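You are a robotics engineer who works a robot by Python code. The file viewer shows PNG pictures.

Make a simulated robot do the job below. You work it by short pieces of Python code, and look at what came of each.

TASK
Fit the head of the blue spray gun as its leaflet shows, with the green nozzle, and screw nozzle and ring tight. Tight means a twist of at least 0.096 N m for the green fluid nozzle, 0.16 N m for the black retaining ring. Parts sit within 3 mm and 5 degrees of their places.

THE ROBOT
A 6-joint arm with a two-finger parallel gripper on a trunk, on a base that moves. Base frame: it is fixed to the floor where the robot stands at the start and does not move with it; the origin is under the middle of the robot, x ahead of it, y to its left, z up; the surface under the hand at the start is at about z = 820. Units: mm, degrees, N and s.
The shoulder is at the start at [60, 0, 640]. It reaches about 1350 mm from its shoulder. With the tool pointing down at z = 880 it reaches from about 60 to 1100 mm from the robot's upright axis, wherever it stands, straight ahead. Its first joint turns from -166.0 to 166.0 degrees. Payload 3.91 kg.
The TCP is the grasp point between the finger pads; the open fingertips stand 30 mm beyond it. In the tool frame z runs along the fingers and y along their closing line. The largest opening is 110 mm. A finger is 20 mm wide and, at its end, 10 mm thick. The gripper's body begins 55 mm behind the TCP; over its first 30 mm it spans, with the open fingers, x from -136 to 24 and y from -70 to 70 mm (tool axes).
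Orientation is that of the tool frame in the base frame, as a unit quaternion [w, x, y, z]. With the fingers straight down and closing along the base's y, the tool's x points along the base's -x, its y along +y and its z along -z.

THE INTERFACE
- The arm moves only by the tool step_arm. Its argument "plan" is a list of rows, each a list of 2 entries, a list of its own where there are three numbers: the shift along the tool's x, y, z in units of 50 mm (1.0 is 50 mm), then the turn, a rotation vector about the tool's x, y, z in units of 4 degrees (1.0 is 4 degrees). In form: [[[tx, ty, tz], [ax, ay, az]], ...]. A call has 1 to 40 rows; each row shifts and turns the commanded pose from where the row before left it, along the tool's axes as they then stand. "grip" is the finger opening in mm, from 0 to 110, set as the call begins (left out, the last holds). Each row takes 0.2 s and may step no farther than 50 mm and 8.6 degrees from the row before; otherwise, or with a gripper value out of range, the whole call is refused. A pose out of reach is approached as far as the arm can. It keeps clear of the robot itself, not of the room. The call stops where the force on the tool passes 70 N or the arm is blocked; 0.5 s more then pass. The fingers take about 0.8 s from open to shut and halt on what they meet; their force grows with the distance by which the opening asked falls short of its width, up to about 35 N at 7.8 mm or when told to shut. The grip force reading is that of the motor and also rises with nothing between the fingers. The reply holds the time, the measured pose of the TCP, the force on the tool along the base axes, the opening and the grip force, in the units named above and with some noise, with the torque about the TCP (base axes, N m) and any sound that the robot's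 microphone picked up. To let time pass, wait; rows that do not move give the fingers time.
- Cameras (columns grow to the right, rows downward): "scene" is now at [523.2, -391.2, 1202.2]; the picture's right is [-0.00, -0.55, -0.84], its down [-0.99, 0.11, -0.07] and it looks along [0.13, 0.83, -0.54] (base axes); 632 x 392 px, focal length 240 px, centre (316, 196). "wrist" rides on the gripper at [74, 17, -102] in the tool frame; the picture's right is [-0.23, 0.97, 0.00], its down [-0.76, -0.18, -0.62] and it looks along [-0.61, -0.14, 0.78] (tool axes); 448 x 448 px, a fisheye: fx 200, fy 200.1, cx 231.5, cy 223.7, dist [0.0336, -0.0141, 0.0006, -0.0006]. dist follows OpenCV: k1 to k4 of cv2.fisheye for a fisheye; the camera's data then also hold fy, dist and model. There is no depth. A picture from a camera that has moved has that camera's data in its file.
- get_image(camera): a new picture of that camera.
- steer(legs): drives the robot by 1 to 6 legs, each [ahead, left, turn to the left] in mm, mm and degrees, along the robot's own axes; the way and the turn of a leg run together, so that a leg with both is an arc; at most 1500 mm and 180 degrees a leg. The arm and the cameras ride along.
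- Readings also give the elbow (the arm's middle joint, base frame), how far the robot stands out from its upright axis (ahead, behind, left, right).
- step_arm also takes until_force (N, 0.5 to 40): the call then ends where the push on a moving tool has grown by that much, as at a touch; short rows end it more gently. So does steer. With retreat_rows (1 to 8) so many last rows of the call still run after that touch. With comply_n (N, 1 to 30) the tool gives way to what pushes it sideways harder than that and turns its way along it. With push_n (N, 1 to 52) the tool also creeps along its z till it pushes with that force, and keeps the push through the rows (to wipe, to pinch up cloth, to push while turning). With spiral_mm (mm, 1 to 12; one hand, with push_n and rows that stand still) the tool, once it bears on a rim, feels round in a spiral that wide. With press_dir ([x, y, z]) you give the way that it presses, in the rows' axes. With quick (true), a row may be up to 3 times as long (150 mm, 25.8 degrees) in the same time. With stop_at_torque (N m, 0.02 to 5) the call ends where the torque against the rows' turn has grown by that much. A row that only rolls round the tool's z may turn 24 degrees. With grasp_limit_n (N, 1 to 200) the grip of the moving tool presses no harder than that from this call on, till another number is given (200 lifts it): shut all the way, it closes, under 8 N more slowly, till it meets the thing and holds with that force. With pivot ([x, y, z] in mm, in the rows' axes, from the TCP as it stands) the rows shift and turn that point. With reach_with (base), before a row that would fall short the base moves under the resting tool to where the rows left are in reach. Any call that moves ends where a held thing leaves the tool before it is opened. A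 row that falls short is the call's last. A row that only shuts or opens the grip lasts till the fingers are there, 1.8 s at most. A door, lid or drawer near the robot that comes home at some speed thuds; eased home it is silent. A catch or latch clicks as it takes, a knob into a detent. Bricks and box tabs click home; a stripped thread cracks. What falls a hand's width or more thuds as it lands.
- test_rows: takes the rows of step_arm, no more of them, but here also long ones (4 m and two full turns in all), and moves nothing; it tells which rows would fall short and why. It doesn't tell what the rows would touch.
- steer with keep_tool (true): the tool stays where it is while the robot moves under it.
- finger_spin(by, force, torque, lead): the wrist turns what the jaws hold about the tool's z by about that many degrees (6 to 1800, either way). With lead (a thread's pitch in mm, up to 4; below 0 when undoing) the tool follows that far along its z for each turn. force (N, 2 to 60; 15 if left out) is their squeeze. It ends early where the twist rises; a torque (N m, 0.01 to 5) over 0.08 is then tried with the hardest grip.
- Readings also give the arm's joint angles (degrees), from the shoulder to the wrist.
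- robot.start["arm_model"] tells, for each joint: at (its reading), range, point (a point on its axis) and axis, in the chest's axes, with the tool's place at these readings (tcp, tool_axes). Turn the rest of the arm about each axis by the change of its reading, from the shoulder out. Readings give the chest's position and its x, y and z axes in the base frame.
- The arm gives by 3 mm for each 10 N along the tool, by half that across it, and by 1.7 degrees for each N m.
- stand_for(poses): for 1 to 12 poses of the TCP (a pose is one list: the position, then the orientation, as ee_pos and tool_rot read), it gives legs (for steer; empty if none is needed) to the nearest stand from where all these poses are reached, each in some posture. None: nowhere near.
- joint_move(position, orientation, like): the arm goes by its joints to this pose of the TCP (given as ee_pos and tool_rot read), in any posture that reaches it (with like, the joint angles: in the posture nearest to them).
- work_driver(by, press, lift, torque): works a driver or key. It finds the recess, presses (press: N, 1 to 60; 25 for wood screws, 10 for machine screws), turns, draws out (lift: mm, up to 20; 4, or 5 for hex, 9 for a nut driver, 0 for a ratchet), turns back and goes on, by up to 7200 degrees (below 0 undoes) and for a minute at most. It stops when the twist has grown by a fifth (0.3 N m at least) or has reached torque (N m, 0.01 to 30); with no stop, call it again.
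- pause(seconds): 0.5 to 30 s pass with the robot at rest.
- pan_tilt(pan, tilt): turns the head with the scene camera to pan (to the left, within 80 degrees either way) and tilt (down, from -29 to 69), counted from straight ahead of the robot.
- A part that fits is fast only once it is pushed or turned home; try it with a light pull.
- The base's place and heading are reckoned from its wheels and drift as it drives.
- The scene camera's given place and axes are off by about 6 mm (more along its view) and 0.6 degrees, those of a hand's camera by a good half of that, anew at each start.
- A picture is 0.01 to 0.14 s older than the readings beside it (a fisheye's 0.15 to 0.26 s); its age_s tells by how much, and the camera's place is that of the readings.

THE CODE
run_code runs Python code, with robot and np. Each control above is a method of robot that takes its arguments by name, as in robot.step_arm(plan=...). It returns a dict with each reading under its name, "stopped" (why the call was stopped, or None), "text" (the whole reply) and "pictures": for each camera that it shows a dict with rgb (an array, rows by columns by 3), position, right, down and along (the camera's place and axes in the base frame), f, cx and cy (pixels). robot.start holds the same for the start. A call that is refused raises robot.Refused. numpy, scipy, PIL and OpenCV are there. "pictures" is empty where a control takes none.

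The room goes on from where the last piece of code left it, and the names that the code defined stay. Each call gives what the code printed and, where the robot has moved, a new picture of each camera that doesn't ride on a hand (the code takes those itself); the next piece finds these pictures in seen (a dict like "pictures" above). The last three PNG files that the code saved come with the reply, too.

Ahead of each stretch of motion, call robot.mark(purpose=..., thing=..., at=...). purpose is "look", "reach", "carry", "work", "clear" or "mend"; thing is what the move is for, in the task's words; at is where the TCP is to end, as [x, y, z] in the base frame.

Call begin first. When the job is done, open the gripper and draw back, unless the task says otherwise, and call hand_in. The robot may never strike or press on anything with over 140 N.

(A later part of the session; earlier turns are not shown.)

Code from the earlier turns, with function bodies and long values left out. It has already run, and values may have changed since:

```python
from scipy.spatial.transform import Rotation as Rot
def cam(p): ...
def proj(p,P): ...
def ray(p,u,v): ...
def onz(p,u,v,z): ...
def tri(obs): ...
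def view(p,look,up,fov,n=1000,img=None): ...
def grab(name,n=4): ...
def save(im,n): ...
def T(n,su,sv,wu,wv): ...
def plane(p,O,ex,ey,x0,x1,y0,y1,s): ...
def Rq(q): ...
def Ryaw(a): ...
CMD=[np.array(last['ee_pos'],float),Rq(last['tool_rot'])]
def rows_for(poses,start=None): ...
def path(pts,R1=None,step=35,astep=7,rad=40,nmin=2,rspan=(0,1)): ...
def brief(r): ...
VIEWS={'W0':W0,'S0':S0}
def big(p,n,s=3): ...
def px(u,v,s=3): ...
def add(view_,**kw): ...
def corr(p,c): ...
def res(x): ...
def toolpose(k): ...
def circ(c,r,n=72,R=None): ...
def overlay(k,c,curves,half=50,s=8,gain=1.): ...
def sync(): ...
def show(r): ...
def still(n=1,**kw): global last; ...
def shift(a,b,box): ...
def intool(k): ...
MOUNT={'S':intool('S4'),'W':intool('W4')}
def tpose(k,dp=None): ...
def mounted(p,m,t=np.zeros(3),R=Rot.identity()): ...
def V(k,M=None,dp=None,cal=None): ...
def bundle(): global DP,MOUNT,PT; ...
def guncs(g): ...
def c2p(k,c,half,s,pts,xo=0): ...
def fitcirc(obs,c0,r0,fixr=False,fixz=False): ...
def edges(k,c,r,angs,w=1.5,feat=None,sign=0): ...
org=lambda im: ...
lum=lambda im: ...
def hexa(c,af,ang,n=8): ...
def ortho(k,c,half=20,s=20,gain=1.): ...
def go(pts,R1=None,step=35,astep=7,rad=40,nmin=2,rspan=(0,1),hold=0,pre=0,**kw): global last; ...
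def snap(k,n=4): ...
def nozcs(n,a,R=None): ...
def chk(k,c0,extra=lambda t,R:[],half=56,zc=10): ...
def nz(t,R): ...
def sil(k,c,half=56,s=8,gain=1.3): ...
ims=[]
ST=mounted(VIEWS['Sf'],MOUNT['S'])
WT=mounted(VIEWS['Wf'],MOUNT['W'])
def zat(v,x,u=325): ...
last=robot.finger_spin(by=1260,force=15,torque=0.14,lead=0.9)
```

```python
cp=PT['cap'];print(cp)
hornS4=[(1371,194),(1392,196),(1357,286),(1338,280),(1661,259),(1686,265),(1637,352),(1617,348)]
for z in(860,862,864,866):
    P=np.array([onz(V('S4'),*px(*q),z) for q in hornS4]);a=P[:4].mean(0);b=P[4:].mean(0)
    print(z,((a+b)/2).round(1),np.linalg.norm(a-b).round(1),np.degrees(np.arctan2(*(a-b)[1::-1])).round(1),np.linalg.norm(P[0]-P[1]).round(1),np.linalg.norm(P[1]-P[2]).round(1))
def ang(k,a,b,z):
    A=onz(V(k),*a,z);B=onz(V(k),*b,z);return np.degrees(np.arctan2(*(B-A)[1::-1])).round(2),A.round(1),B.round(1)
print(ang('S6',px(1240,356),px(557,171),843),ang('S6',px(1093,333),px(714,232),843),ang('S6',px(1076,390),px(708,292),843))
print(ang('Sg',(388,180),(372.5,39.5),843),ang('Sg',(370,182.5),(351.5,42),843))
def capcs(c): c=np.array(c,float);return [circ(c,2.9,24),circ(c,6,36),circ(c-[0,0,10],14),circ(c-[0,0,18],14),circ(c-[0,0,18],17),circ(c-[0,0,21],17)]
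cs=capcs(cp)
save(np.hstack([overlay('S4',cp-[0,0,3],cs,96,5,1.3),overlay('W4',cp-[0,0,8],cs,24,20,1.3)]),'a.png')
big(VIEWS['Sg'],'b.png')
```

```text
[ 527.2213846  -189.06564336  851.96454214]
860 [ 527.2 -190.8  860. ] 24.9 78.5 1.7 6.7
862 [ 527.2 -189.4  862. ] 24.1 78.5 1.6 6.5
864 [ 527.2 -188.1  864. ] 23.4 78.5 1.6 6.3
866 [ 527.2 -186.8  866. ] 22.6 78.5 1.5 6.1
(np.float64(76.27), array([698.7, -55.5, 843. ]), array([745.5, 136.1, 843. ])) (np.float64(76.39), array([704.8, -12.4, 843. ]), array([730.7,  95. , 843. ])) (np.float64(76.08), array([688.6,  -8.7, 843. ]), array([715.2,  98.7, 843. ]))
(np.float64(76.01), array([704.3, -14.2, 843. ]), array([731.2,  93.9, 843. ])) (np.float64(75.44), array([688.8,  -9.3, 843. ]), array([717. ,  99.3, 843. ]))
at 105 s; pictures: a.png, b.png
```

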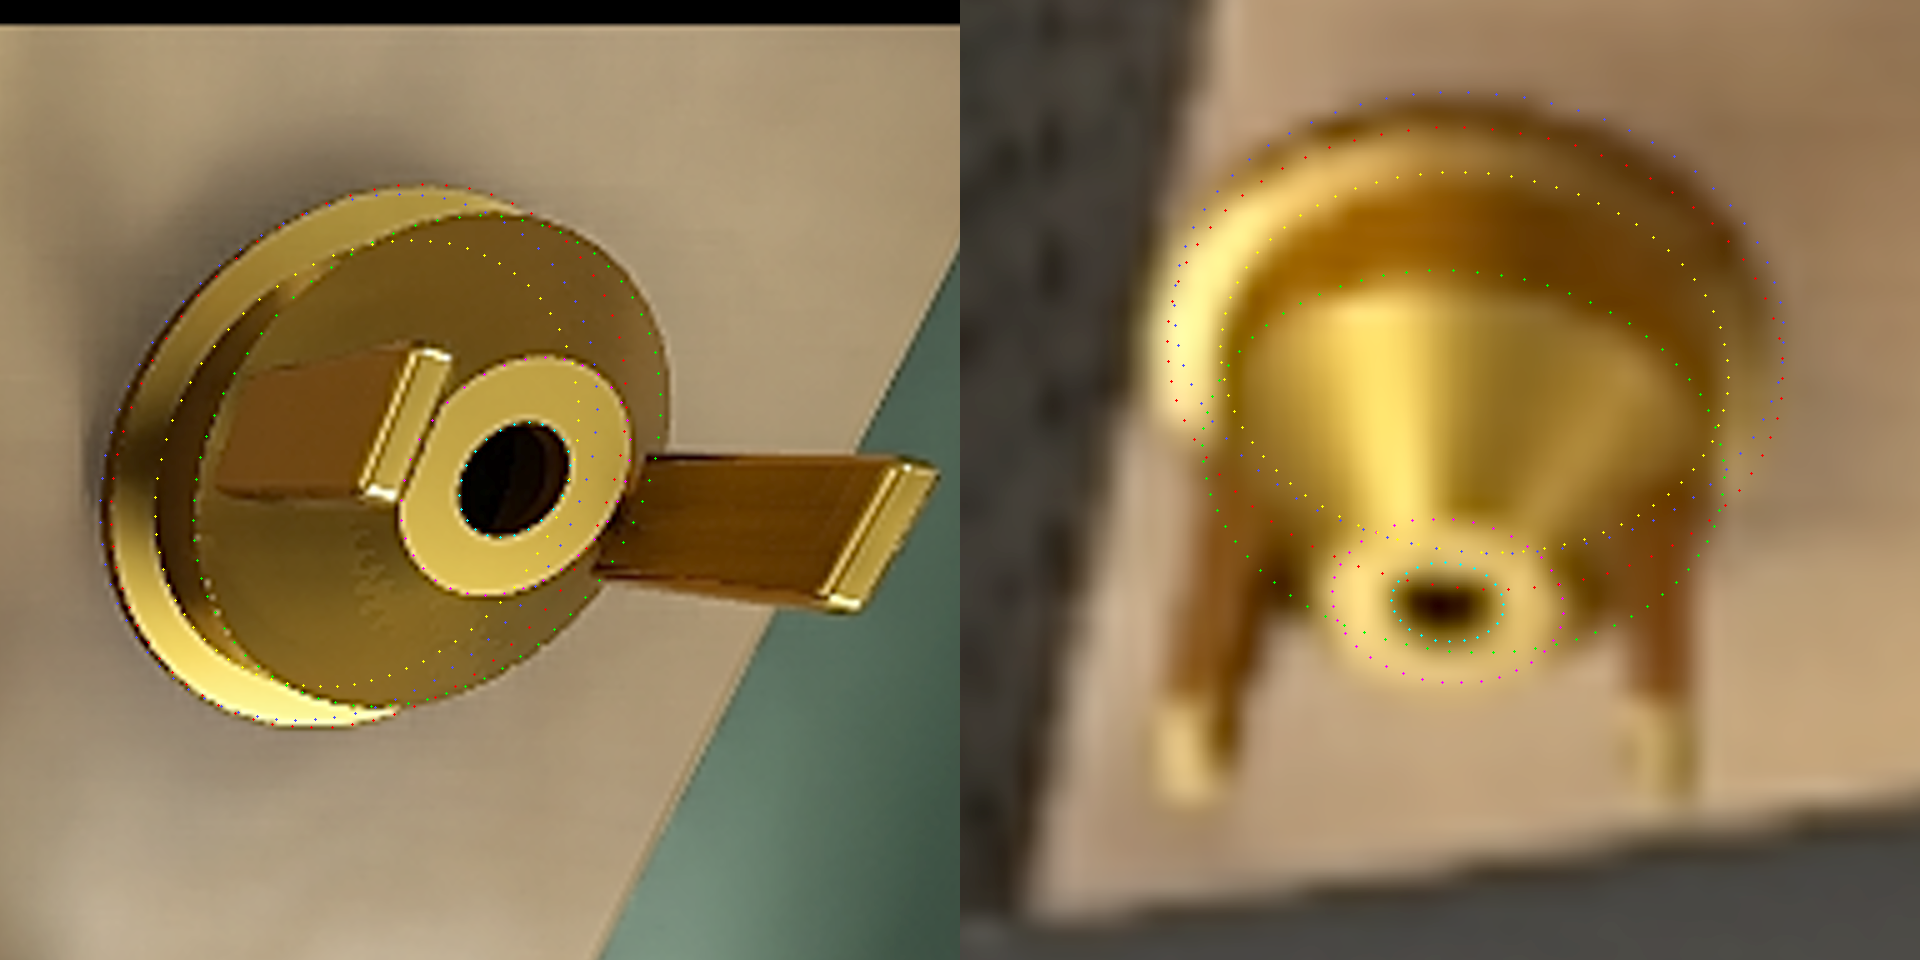

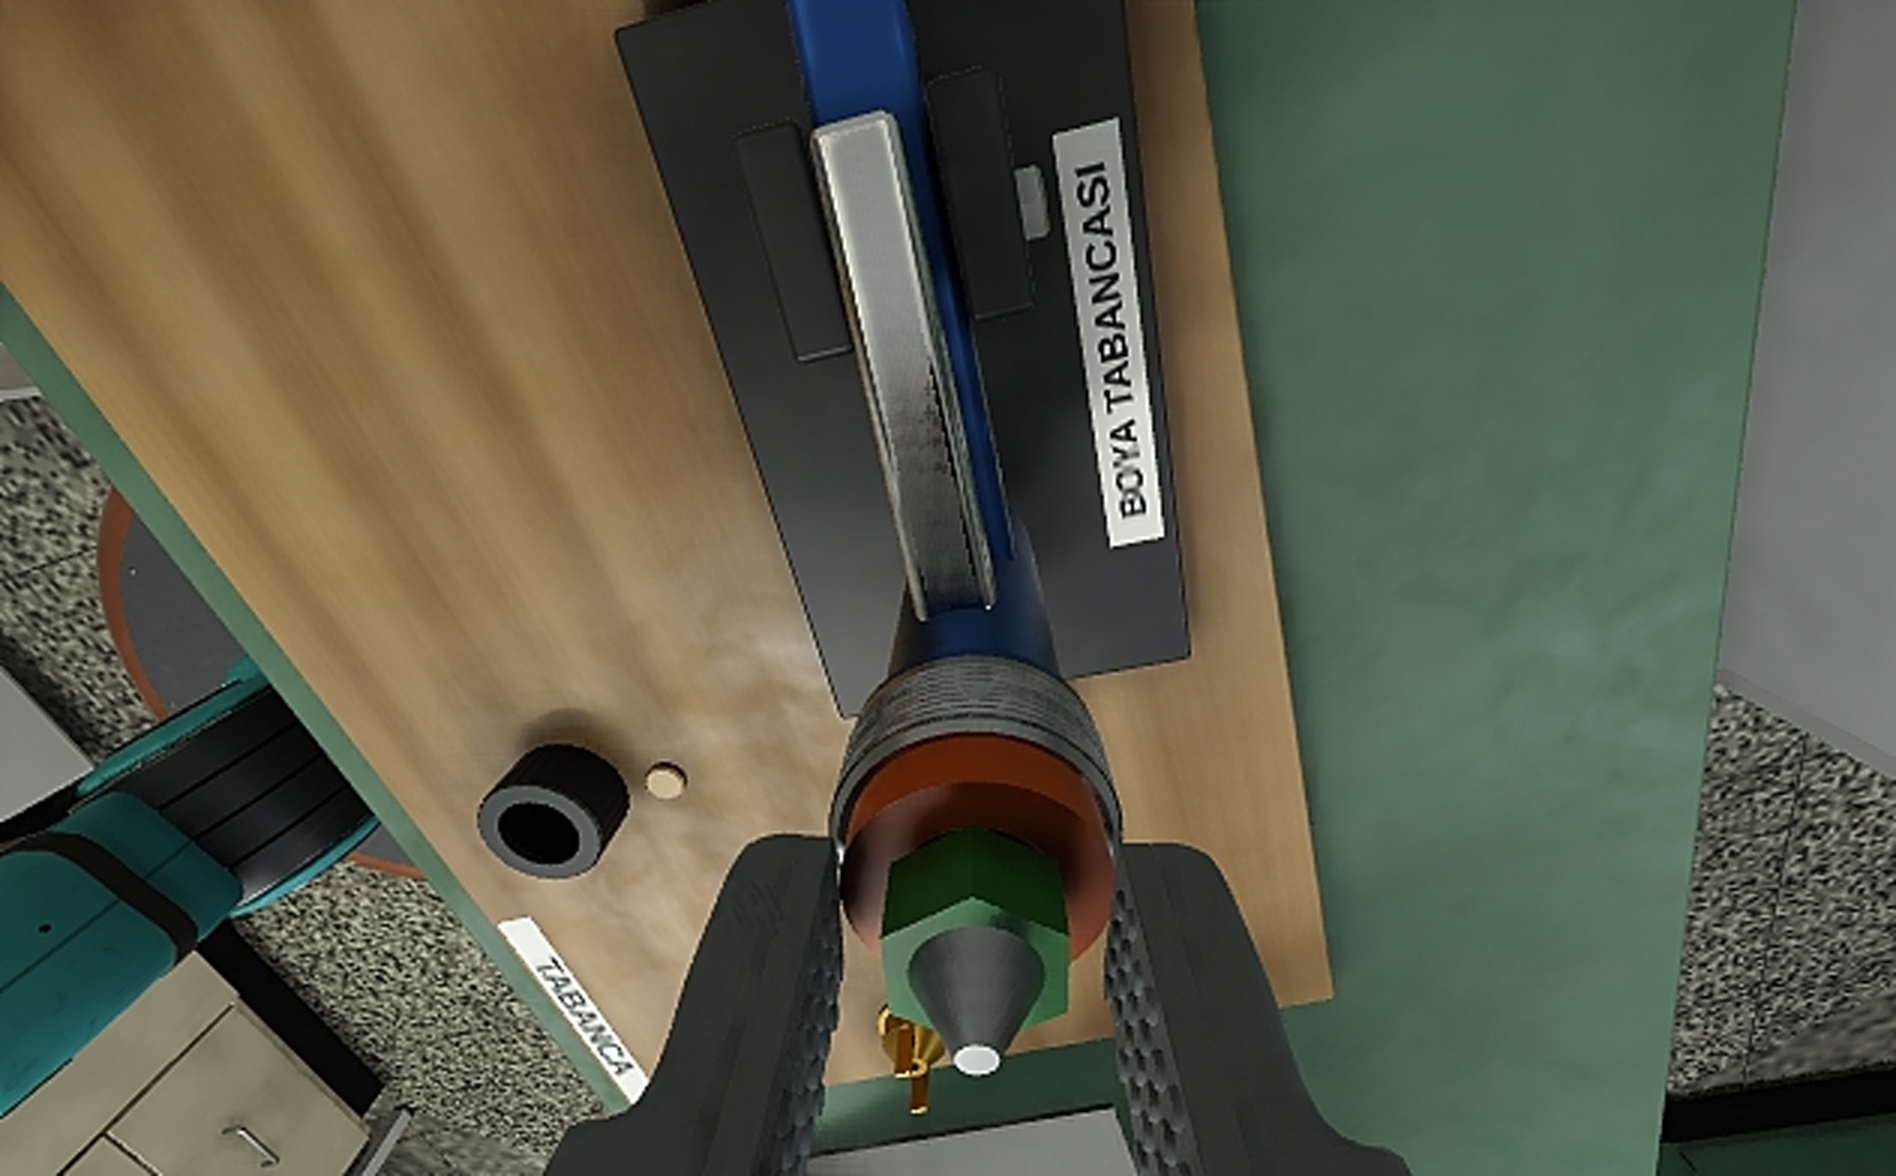

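```python
A,e=tri([(V('W3'),*px(398,355)),(V('W4'),*px(290,409)),(V('W5'),*px(230,435)),(V('S3'),*px(1366,698)),(V('S4'),*px(1572,999))]);print(A,e)
B=onz(V('S3'),*px(1666,30),824);print(B)
nrm=np.array([np.sin(np.radians(9)),np.cos(np.radians(9)),0])
d=ray(V('S0'),*px(1162,598));p=V('S0')['position'];TLc=p+d*((A-p)@nrm)/(d@nrm);print(TLc,(proj(V('W3'),TLc)*3),(cp-A)@nrm,(cp-B)@nrm)
for q in[(220,1090),(265,940),(1295,1020),(1220,840),(268,918),(1212,805)]:
    d=ray(WT,*px(*q));print(q,[(WT['position']+d*(x-WT['position'][0])/d[0]).round() for x in(20,30)])
```

```text
[ 390.13303486 -272.94771048  820.97885836] [array([ 0.1, -0.1]), array([-0.1,  0. ]), array([-0.3, -0.2]), array([-0.3, -0.4]), array([0.9, 0.4])]
[ 580.0964056  -298.01977163  824.        ]
[ 537.90161702 -296.35195467 1085.57895488] [[ 271.17069238 1054.92363324]] 104.29468233926913 99.3412465306605
(220, 1090) [array([ 20., -57., -98.]), array([ 30., -43., -99.])]
(265, 940) [array([ 20., -58., -76.]), array([ 30., -44., -81.])]
(1295, 1020) [array([ 20.,  56., -98.]), array([ 30.,  48., -99.])]
(1220, 840) [array([ 20.,  56., -77.]), array([ 30.,  48., -82.])]
(268, 918) [array([ 20., -59., -72.]), array([ 30., -45., -78.])]
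(1212, 805) [array([ 20.,  58., -73.]), array([ 30.,  50., -78.])]
at 105 s; pictures: none, as the robot has not moved
```

```python
def yaw(R): return np.degrees(np.arctan2(*R.apply([-1,0,0])[1::-1]))
print(yaw(CMD[1]));CMD[:]=[np.array([656.1,20.4,1020.8]),Ryaw(yaw(CMD[1]))]
robot.mark(purpose='reach',thing='air cap',at=[527.2,-189,900])
go([[656.1,20.4,1060],[560,-130,1030],[527.2,-188.5,945],[527.2,-188.5,902]],Ryaw(-11.5),step=36,astep=8,rad=35,rspan=(.08,.85),grip=42)
Wh,Sh=snap('h');t,R=tpose('Sh')
cs=capcs(cp)
save(np.hstack([overlay('Sh',cp-[0,0,5],cs,60,8,1.3),overlay('Wh',cp-[0,0,5],cs,30,16,1.3)]),'a.png')
```

```text
63.18544311859421
clock: 108.4 | ee_pos: [527.3, -186.9, 900.1] | tool_rot: [0.003, 0.1, 0.995, 0.004] | ft_force: [0.2, 0.3, -0.5] | moment: [0.0, 0.0, 0.0] | grip_width: 42.3 | gripper_force: 0.1 | joint angles: [22.3, -7.7, 0.0, 115.8, 0.5, 71.7, -11.0] | joints allow a turn about the tool's z of: [180.0, -160.0]
cmd [ 527.2 -188.5  902. ] meas-cmd [ 0.1  1.6 -1.9] [ 0.42 -0.39  0.02]
at 108 s; pictures: scene, a.png
```

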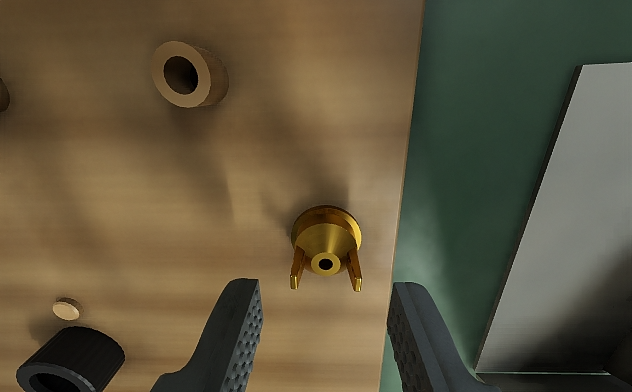

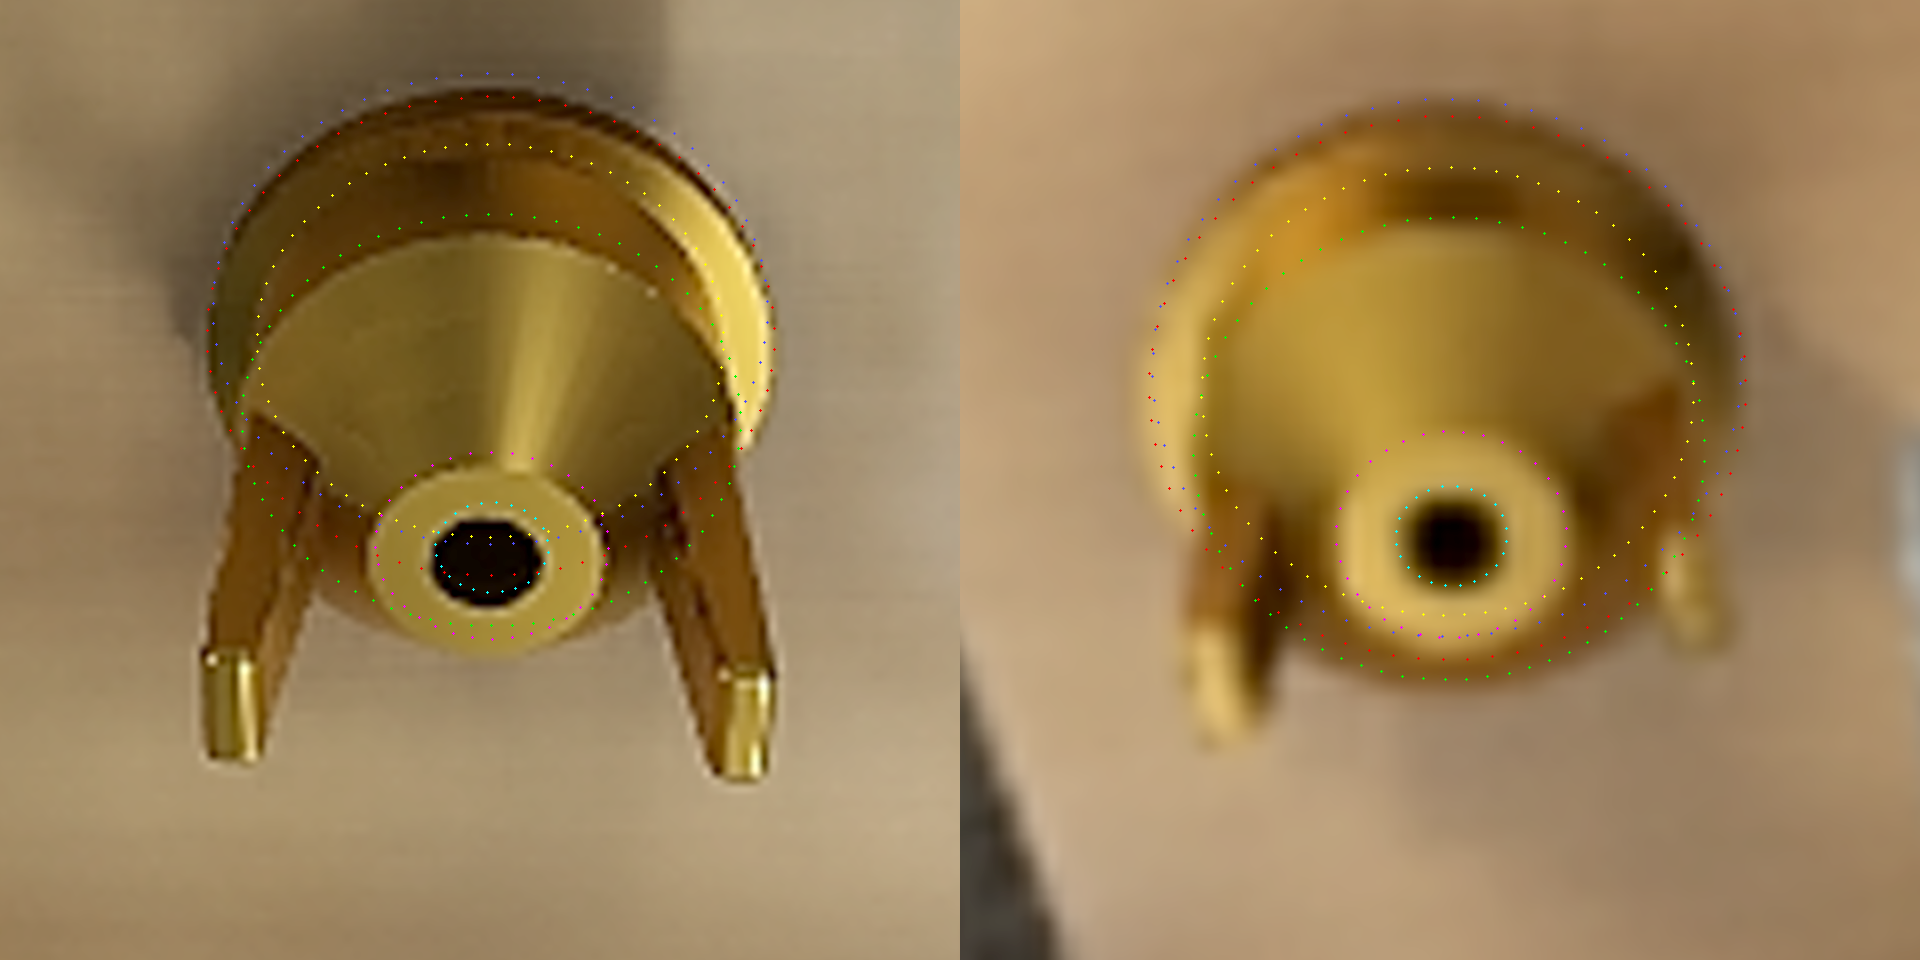

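```python
ob=c2p('Sh',cp-[0,0,5],60,8,[(487,563)])+c2p('Wh',cp-[0,0,5],30,16,[(1450,545)],960)
c2,e=tri([(V(k),u,v) for k,u,v in ob]);ct=R.inv().apply(c2-t);print(c2,e,ct)
CMD[1]=Rot.from_rotvec([.3,-.3,0],degrees=True)*CMD[1];c2=CMD[0]+CMD[1].apply(ct);print(c2)
robot.mark(purpose='reach',thing='air cap',at=(c2+[0,0,14]).round(1).tolist())
go([c2+[-.5,0,14]],Ryaw(-11.5),step=10)
Wi,Si=snap('i');t,R=tpose('Si');c3=t+R.apply([0,0,14])
cs=capcs(c3)
save(np.hstack([overlay('Si',c3-[0,0,8],cs,80,6,1.3),overlay('Wi',c3-[0,0,8],cs,40,12,1.3)]),'a.png')
```

```text
[ 527.19003913 -188.96425236  853.12564689] [array([0.4, 0. ]), array([ 0.2, -0. ])] [-0.08279613 -0.45691823 48.87435311]
[ 527.44594881 -188.70834268  853.12450385]
clock: 109.9 | ee_pos: [527.3, -188.6, 865.3] | tool_rot: [0.0, 0.1, 0.995, 0.0] | ft_force: [0.2, 0.1, 0.6] | moment: [0.02, 0.02, 0.02] | grip_width: 42.3 | gripper_force: 0.1 | joint angles: [22.0, -6.7, 0.0, 118.7, 0.0, 67.9, -10.5] | joints allow a turn about the tool's z of: [180.0, -160.0]
cmd [ 526.9 -188.7  867.1] meas-cmd [ 0.4  0.1 -1.8] [-0.   -0.    0.02]
at 110 s; pictures: scene, a.png
```

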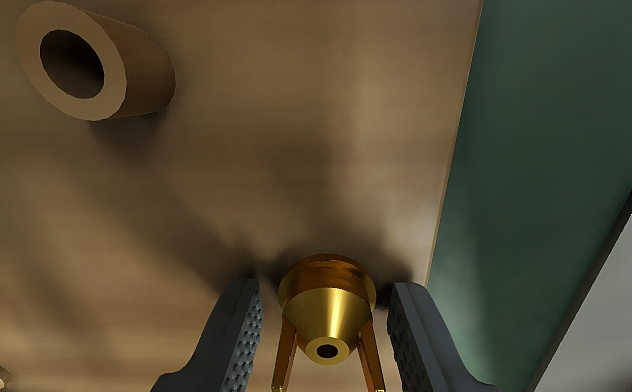

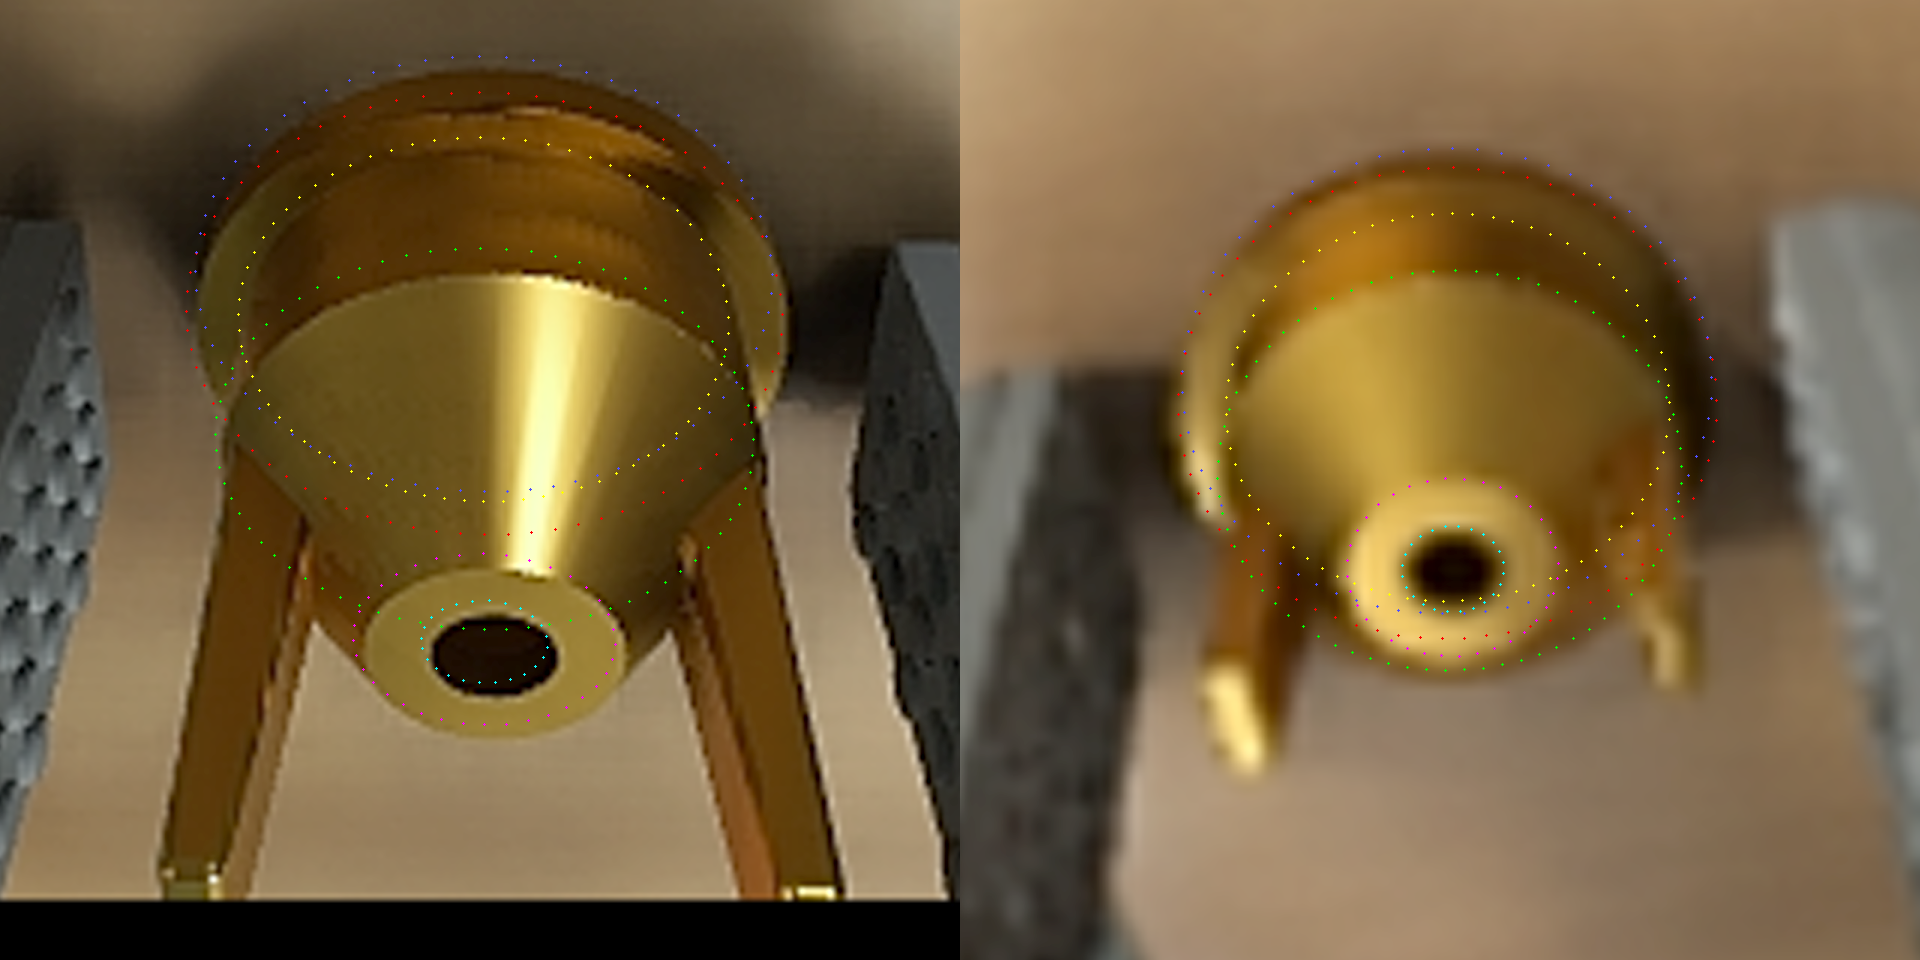

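```python
still(1,grip=0,grasp_limit_n=14)
if 24<last['grip_width']<29:
    robot.mark(purpose='carry',thing='air cap',at=[656,20,1024])
    c=CMD[0].copy()
    go([[c[0],c[1]+3,950],[600,-70,1068],[655.6,19.4,1068],[655.6,19.4,1052]],Ryaw(-13.8),step=40,rad=50,rspan=(.2,.9))
    def cz(t,R): return [np.vstack(capcs(t+R.apply([.3,0,13.3])))]
    t,R=chk('j',986.3+1,cz,half=80,zc=20)
```

```text
clock: 111.2 | ee_pos: [527.2, -188.5, 865.6] | tool_rot: [0.0, 0.1, 0.995, 0.0] | ft_force: [-0.6, 0.9, -0.3] | mean force: [0.22, -0.1, 0.04] | moment: [0.02, 0.01, -0.01] | grip_width: 27.5 | gripper_force: 13.7 | joint angles: [22.0, -6.7, 0.0, 118.6, 0.0, 68.1, -10.5] | joints allow a turn about the tool's z of: [180.0, -160.0]
clock: 114.3 | ee_pos: [656.7, 18.7, 1050.5] | tool_rot: [-0.002, 0.121, 0.993, -0.001] | ft_force: [-0.7, -0.3, -1.3] | moment: [0.01, -0.02, -0.01] | grip_width: 27.5 | gripper_force: 13.5 | joint angles: [-1.9, -0.1, 0.0, 92.4, 0.0, 87.7, 15.7] | joints allow a turn about the tool's z of: [150.0, -180.0]
cmd [ 655.6   19.4 1052. ] meas-cmd [ 1.1 -0.7 -1.5] [-0.09  0.24 -0.09]
at 114 s; pictures: scene, a.png
```

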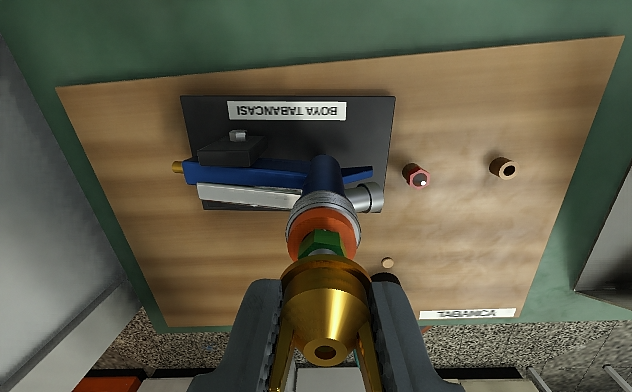

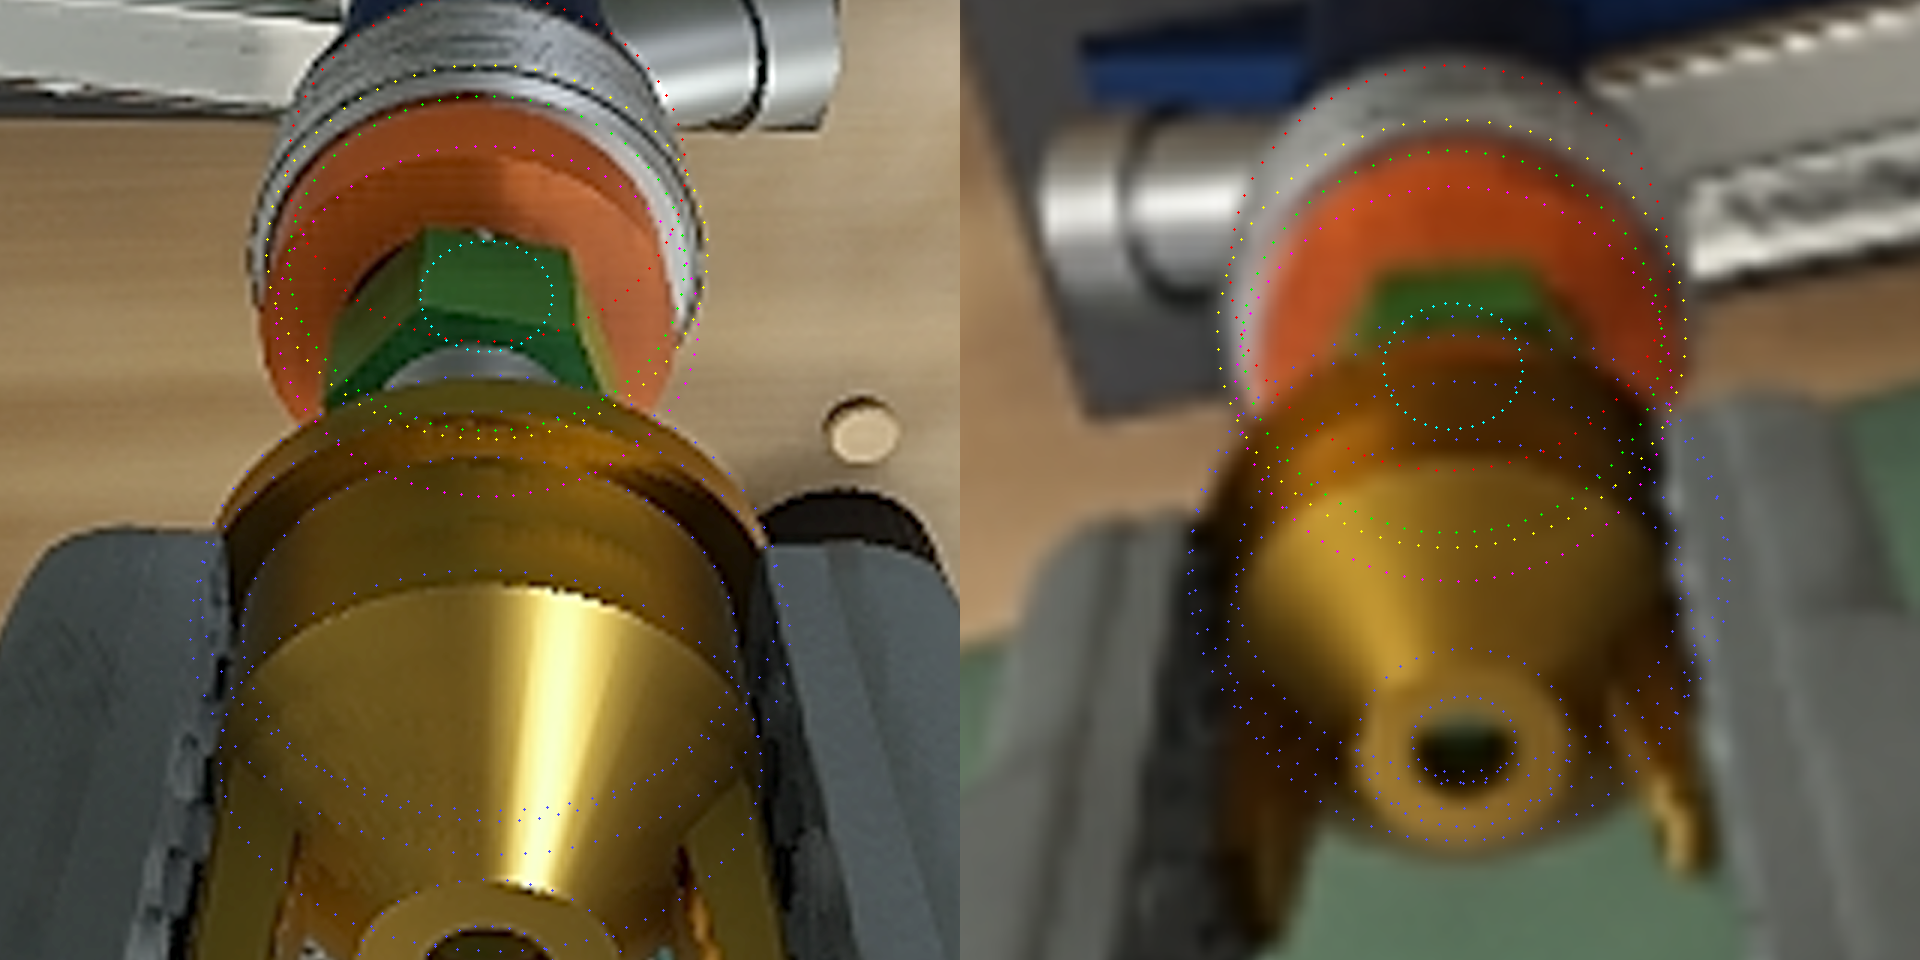

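```python
c=CMD[0]+R.apply([.3,.5,0])
go([[c[0],c[1],1046],[c[0],c[1],1021]],step=3,until_force=4)
t,R=chk('k',986.3+1,cz,half=80,zc=8)
```

```text
clock: 117.5 | ee_pos: [656.4, 20.9, 1022.8] | tool_rot: [-0.001, 0.121, 0.993, -0.001] | ft_force: [-1.0, -1.3, 0.7] | moment: [-0.03, 0.01, 0.01] | grip_width: 27.5 | gripper_force: 13.3 | joint angles: [-2.0, -0.1, 0.0, 95.2, -0.1, 84.9, 15.9] | joints allow a turn about the tool's z of: [150.0, -180.0] | stopped in row 14: the force on the tool changed by as much as was asked; the commanded pose now lies on the row's line, as far along as the tool got
cmd [ 655.4   20.  1022.8] meas-cmd [1.  0.9 0. ] [-0.1   0.13 -0.09]
at 117 s; pictures: scene, a.png
```

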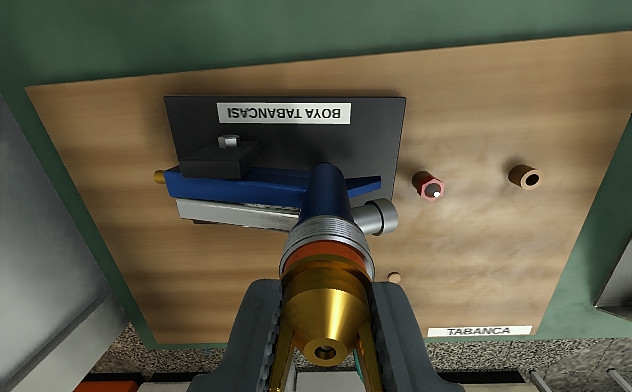

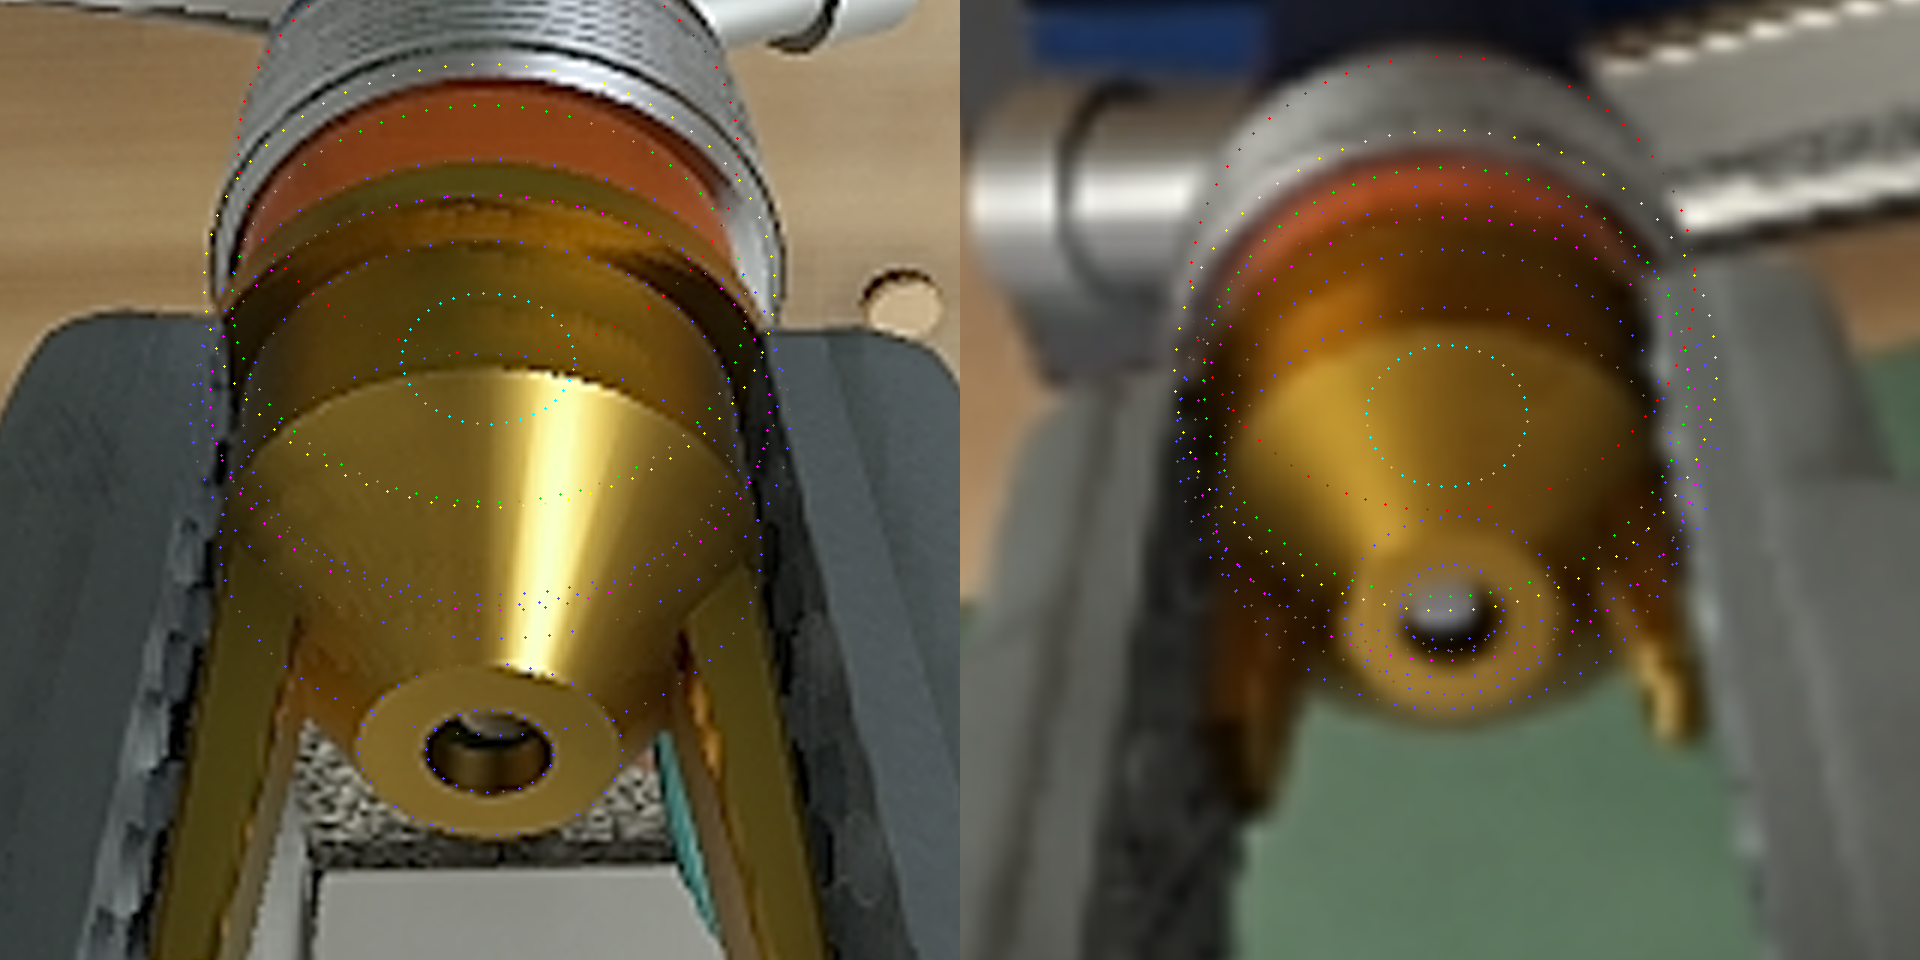

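```python
robot.mark(purpose='clear',thing='air cap',at=CMD[0].round(1).tolist())
still(1,grip=58)
Wl,Sl=snap('l')
b=PT['black'].copy()
robot.mark(purpose='reach',thing='black retaining ring',at=[465.5,-16.7,900])
c=CMD[0].copy()
go([[c[0],c[1],1082],[465.5,-16.7,1060],[465.5,-16.7,900]],Ryaw(-13.8),step=42,rad=45)
Wm,Sm=snap('m');t,R=tpose('Sm')
def ringcs(c,h=24): c=np.array(c,float);return [circ(c,14.7),circ(c,21),circ(c-[0,0,1],22),circ(c-[0,0,h],22)]
cs=ringcs(b,21)
save(np.hstack([overlay('Sm',b-[0,0,8],cs,80,6,2),overlay('Wm',b-[0,0,8],cs,40,12,1.6)]),'a.png')
big(Sl,'b.png',2)
```

```text
clock: 118.0 | ee_pos: [656.5, 21.4, 1022.5] | tool_rot: [-0.002, 0.121, 0.993, -0.001] | ft_force: [-0.1, 0.1, 0.0] | mean force: [-0.02, -0.33, -0.06] | moment: [0.01, -0.03, 0.0] | grip_width: 58.4 | gripper_force: 0.0 | joint angles: [-2.0, -0.1, 0.0, 95.2, -0.1, 85.0, 15.9] | joints allow a turn about the tool's z of: [150.0, -180.0]
clock: 121.0 | ee_pos: [467.3, -16.3, 901.9] | tool_rot: [-0.002, 0.121, 0.993, -0.001] | ft_force: [0.6, -0.5, 0.6] | moment: [-0.02, 0.0, 0.04] | grip_width: 58.4 | gripper_force: 0.0 | joint angles: [2.2, -17.3, 0.0, 123.9, -0.1, 73.5, 11.7] | joints allow a turn about the tool's z of: [160.0, -180.0]
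cmd [465.5 -16.7 900. ] meas-cmd [1.8 0.4 1.9] [-0.09  0.24 -0.09]
at 121 s; pictures: scene, a.png, b.png
```

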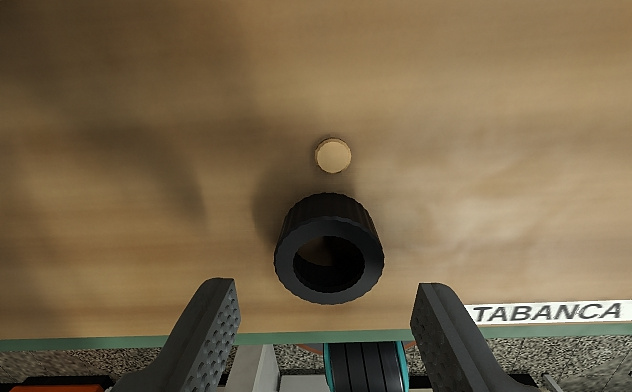

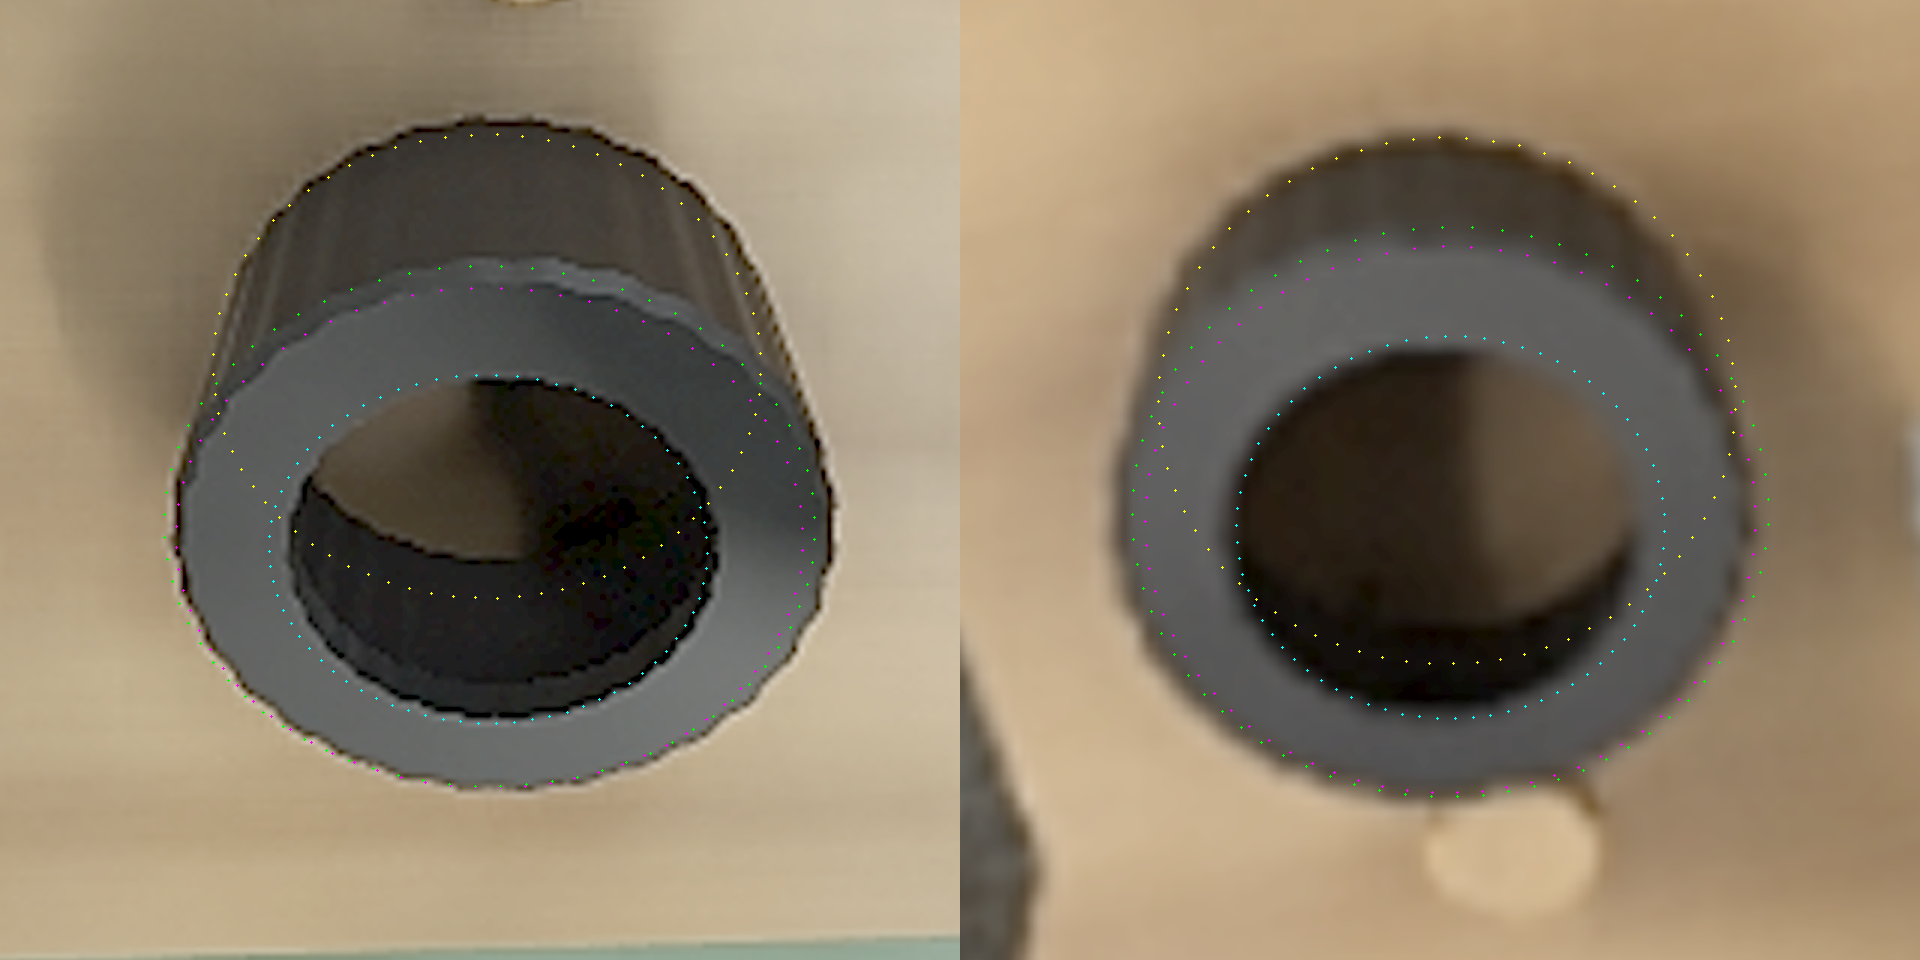

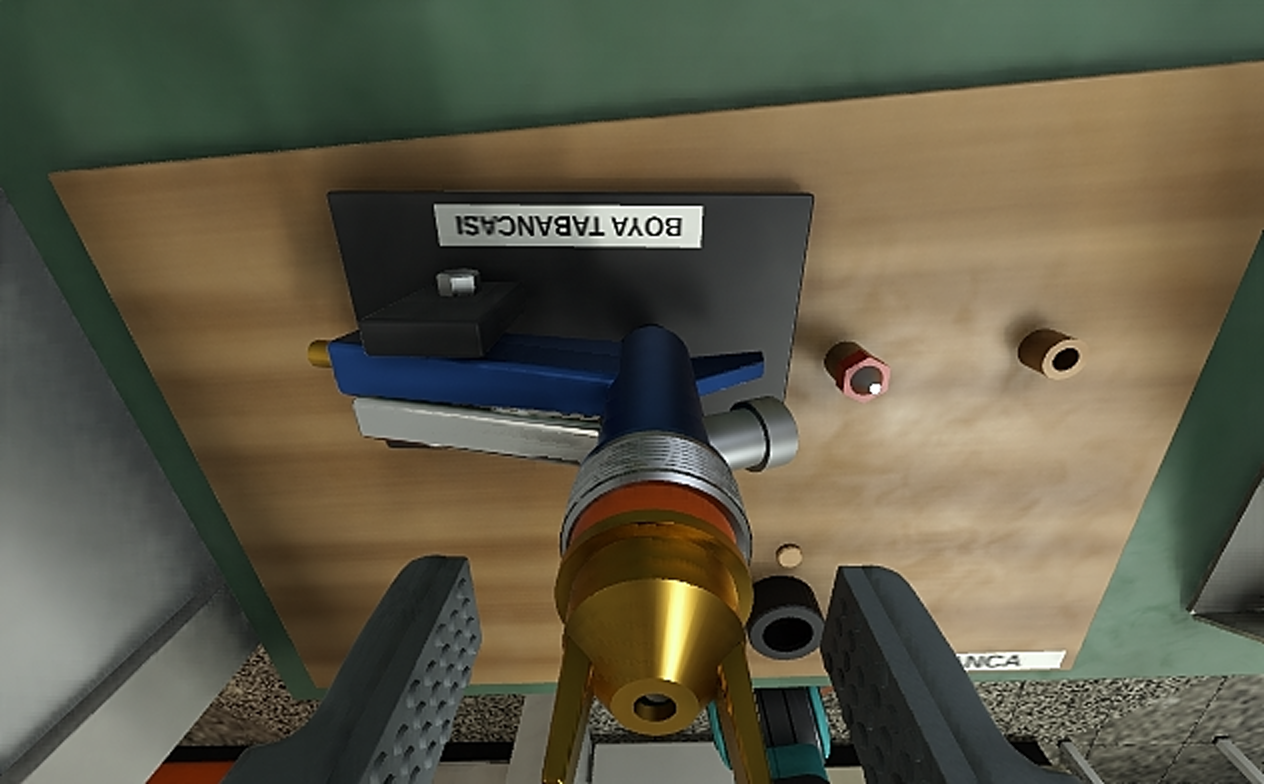

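```python
def fitring(k,c):
    for i in range(2):
        ob=edges('S'+k,c,14.4,np.r_[0:360:8],w=1.5,feat=lambda im:im[...,2],sign=1)+edges('W'+k,c,14.4,np.r_[0:360:8],w=2,feat=lambda im:im[...,2],sign=1)
        B=fitcirc(ob,c,14.4);c=B[:3]
    return c
b2=fitring('m',b+[0,-.8,0]);print(R.inv().apply(b2-t))
robot.mark(purpose='reach',thing='black retaining ring',at=(b2+[0,0,14]).round(1).tolist())
go([b2+[-.3,.2,14]],step=10)
Wn,Sn=snap('n');t,R=tpose('Sn');b3=fitring('n',t+R.apply([0,0,14]));print(R.inv().apply(b3-t))
cs=ringcs(b3,22)
save(np.hstack([overlay('Sn',b3-[0,0,8],cs,96,5,2),overlay('Wn',b3-[0,0,8],cs,48,10,1.6)]),'a.png')
```

```text
fit [465.19 -18.24 852.16  14.35] rms 0.18 90
fit [465.18 -18.25 852.18  14.35] rms 0.17 90
[-0.05802261 -1.57738152 47.82370559]
clock: 122.4 | ee_pos: [465.8, -16.6, 866.1] | tool_rot: [-0.002, 0.121, 0.993, -0.001] | ft_force: [-0.4, -1.6, 0.1] | moment: [0.03, 0.03, 0.01] | grip_width: 58.4 | gripper_force: 0.2 | joint angles: [2.4, -16.4, 0.0, 126.9, -0.1, 69.6, 11.5] | joints allow a turn about the tool's z of: [160.0, -180.0]
cmd [464.9 -18.  866.2] meas-cmd [ 0.9  1.4 -0.1] [-0.09  0.24 -0.09]
fit [464.91 -18.63 852.75  14.31] rms 0.57 80
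fit [464.52 -18.53 853.44  14.32] rms 0.36 78
[ 0.23623447 -0.55620325 12.74062644]
at 122 s; pictures: scene, a.png
```

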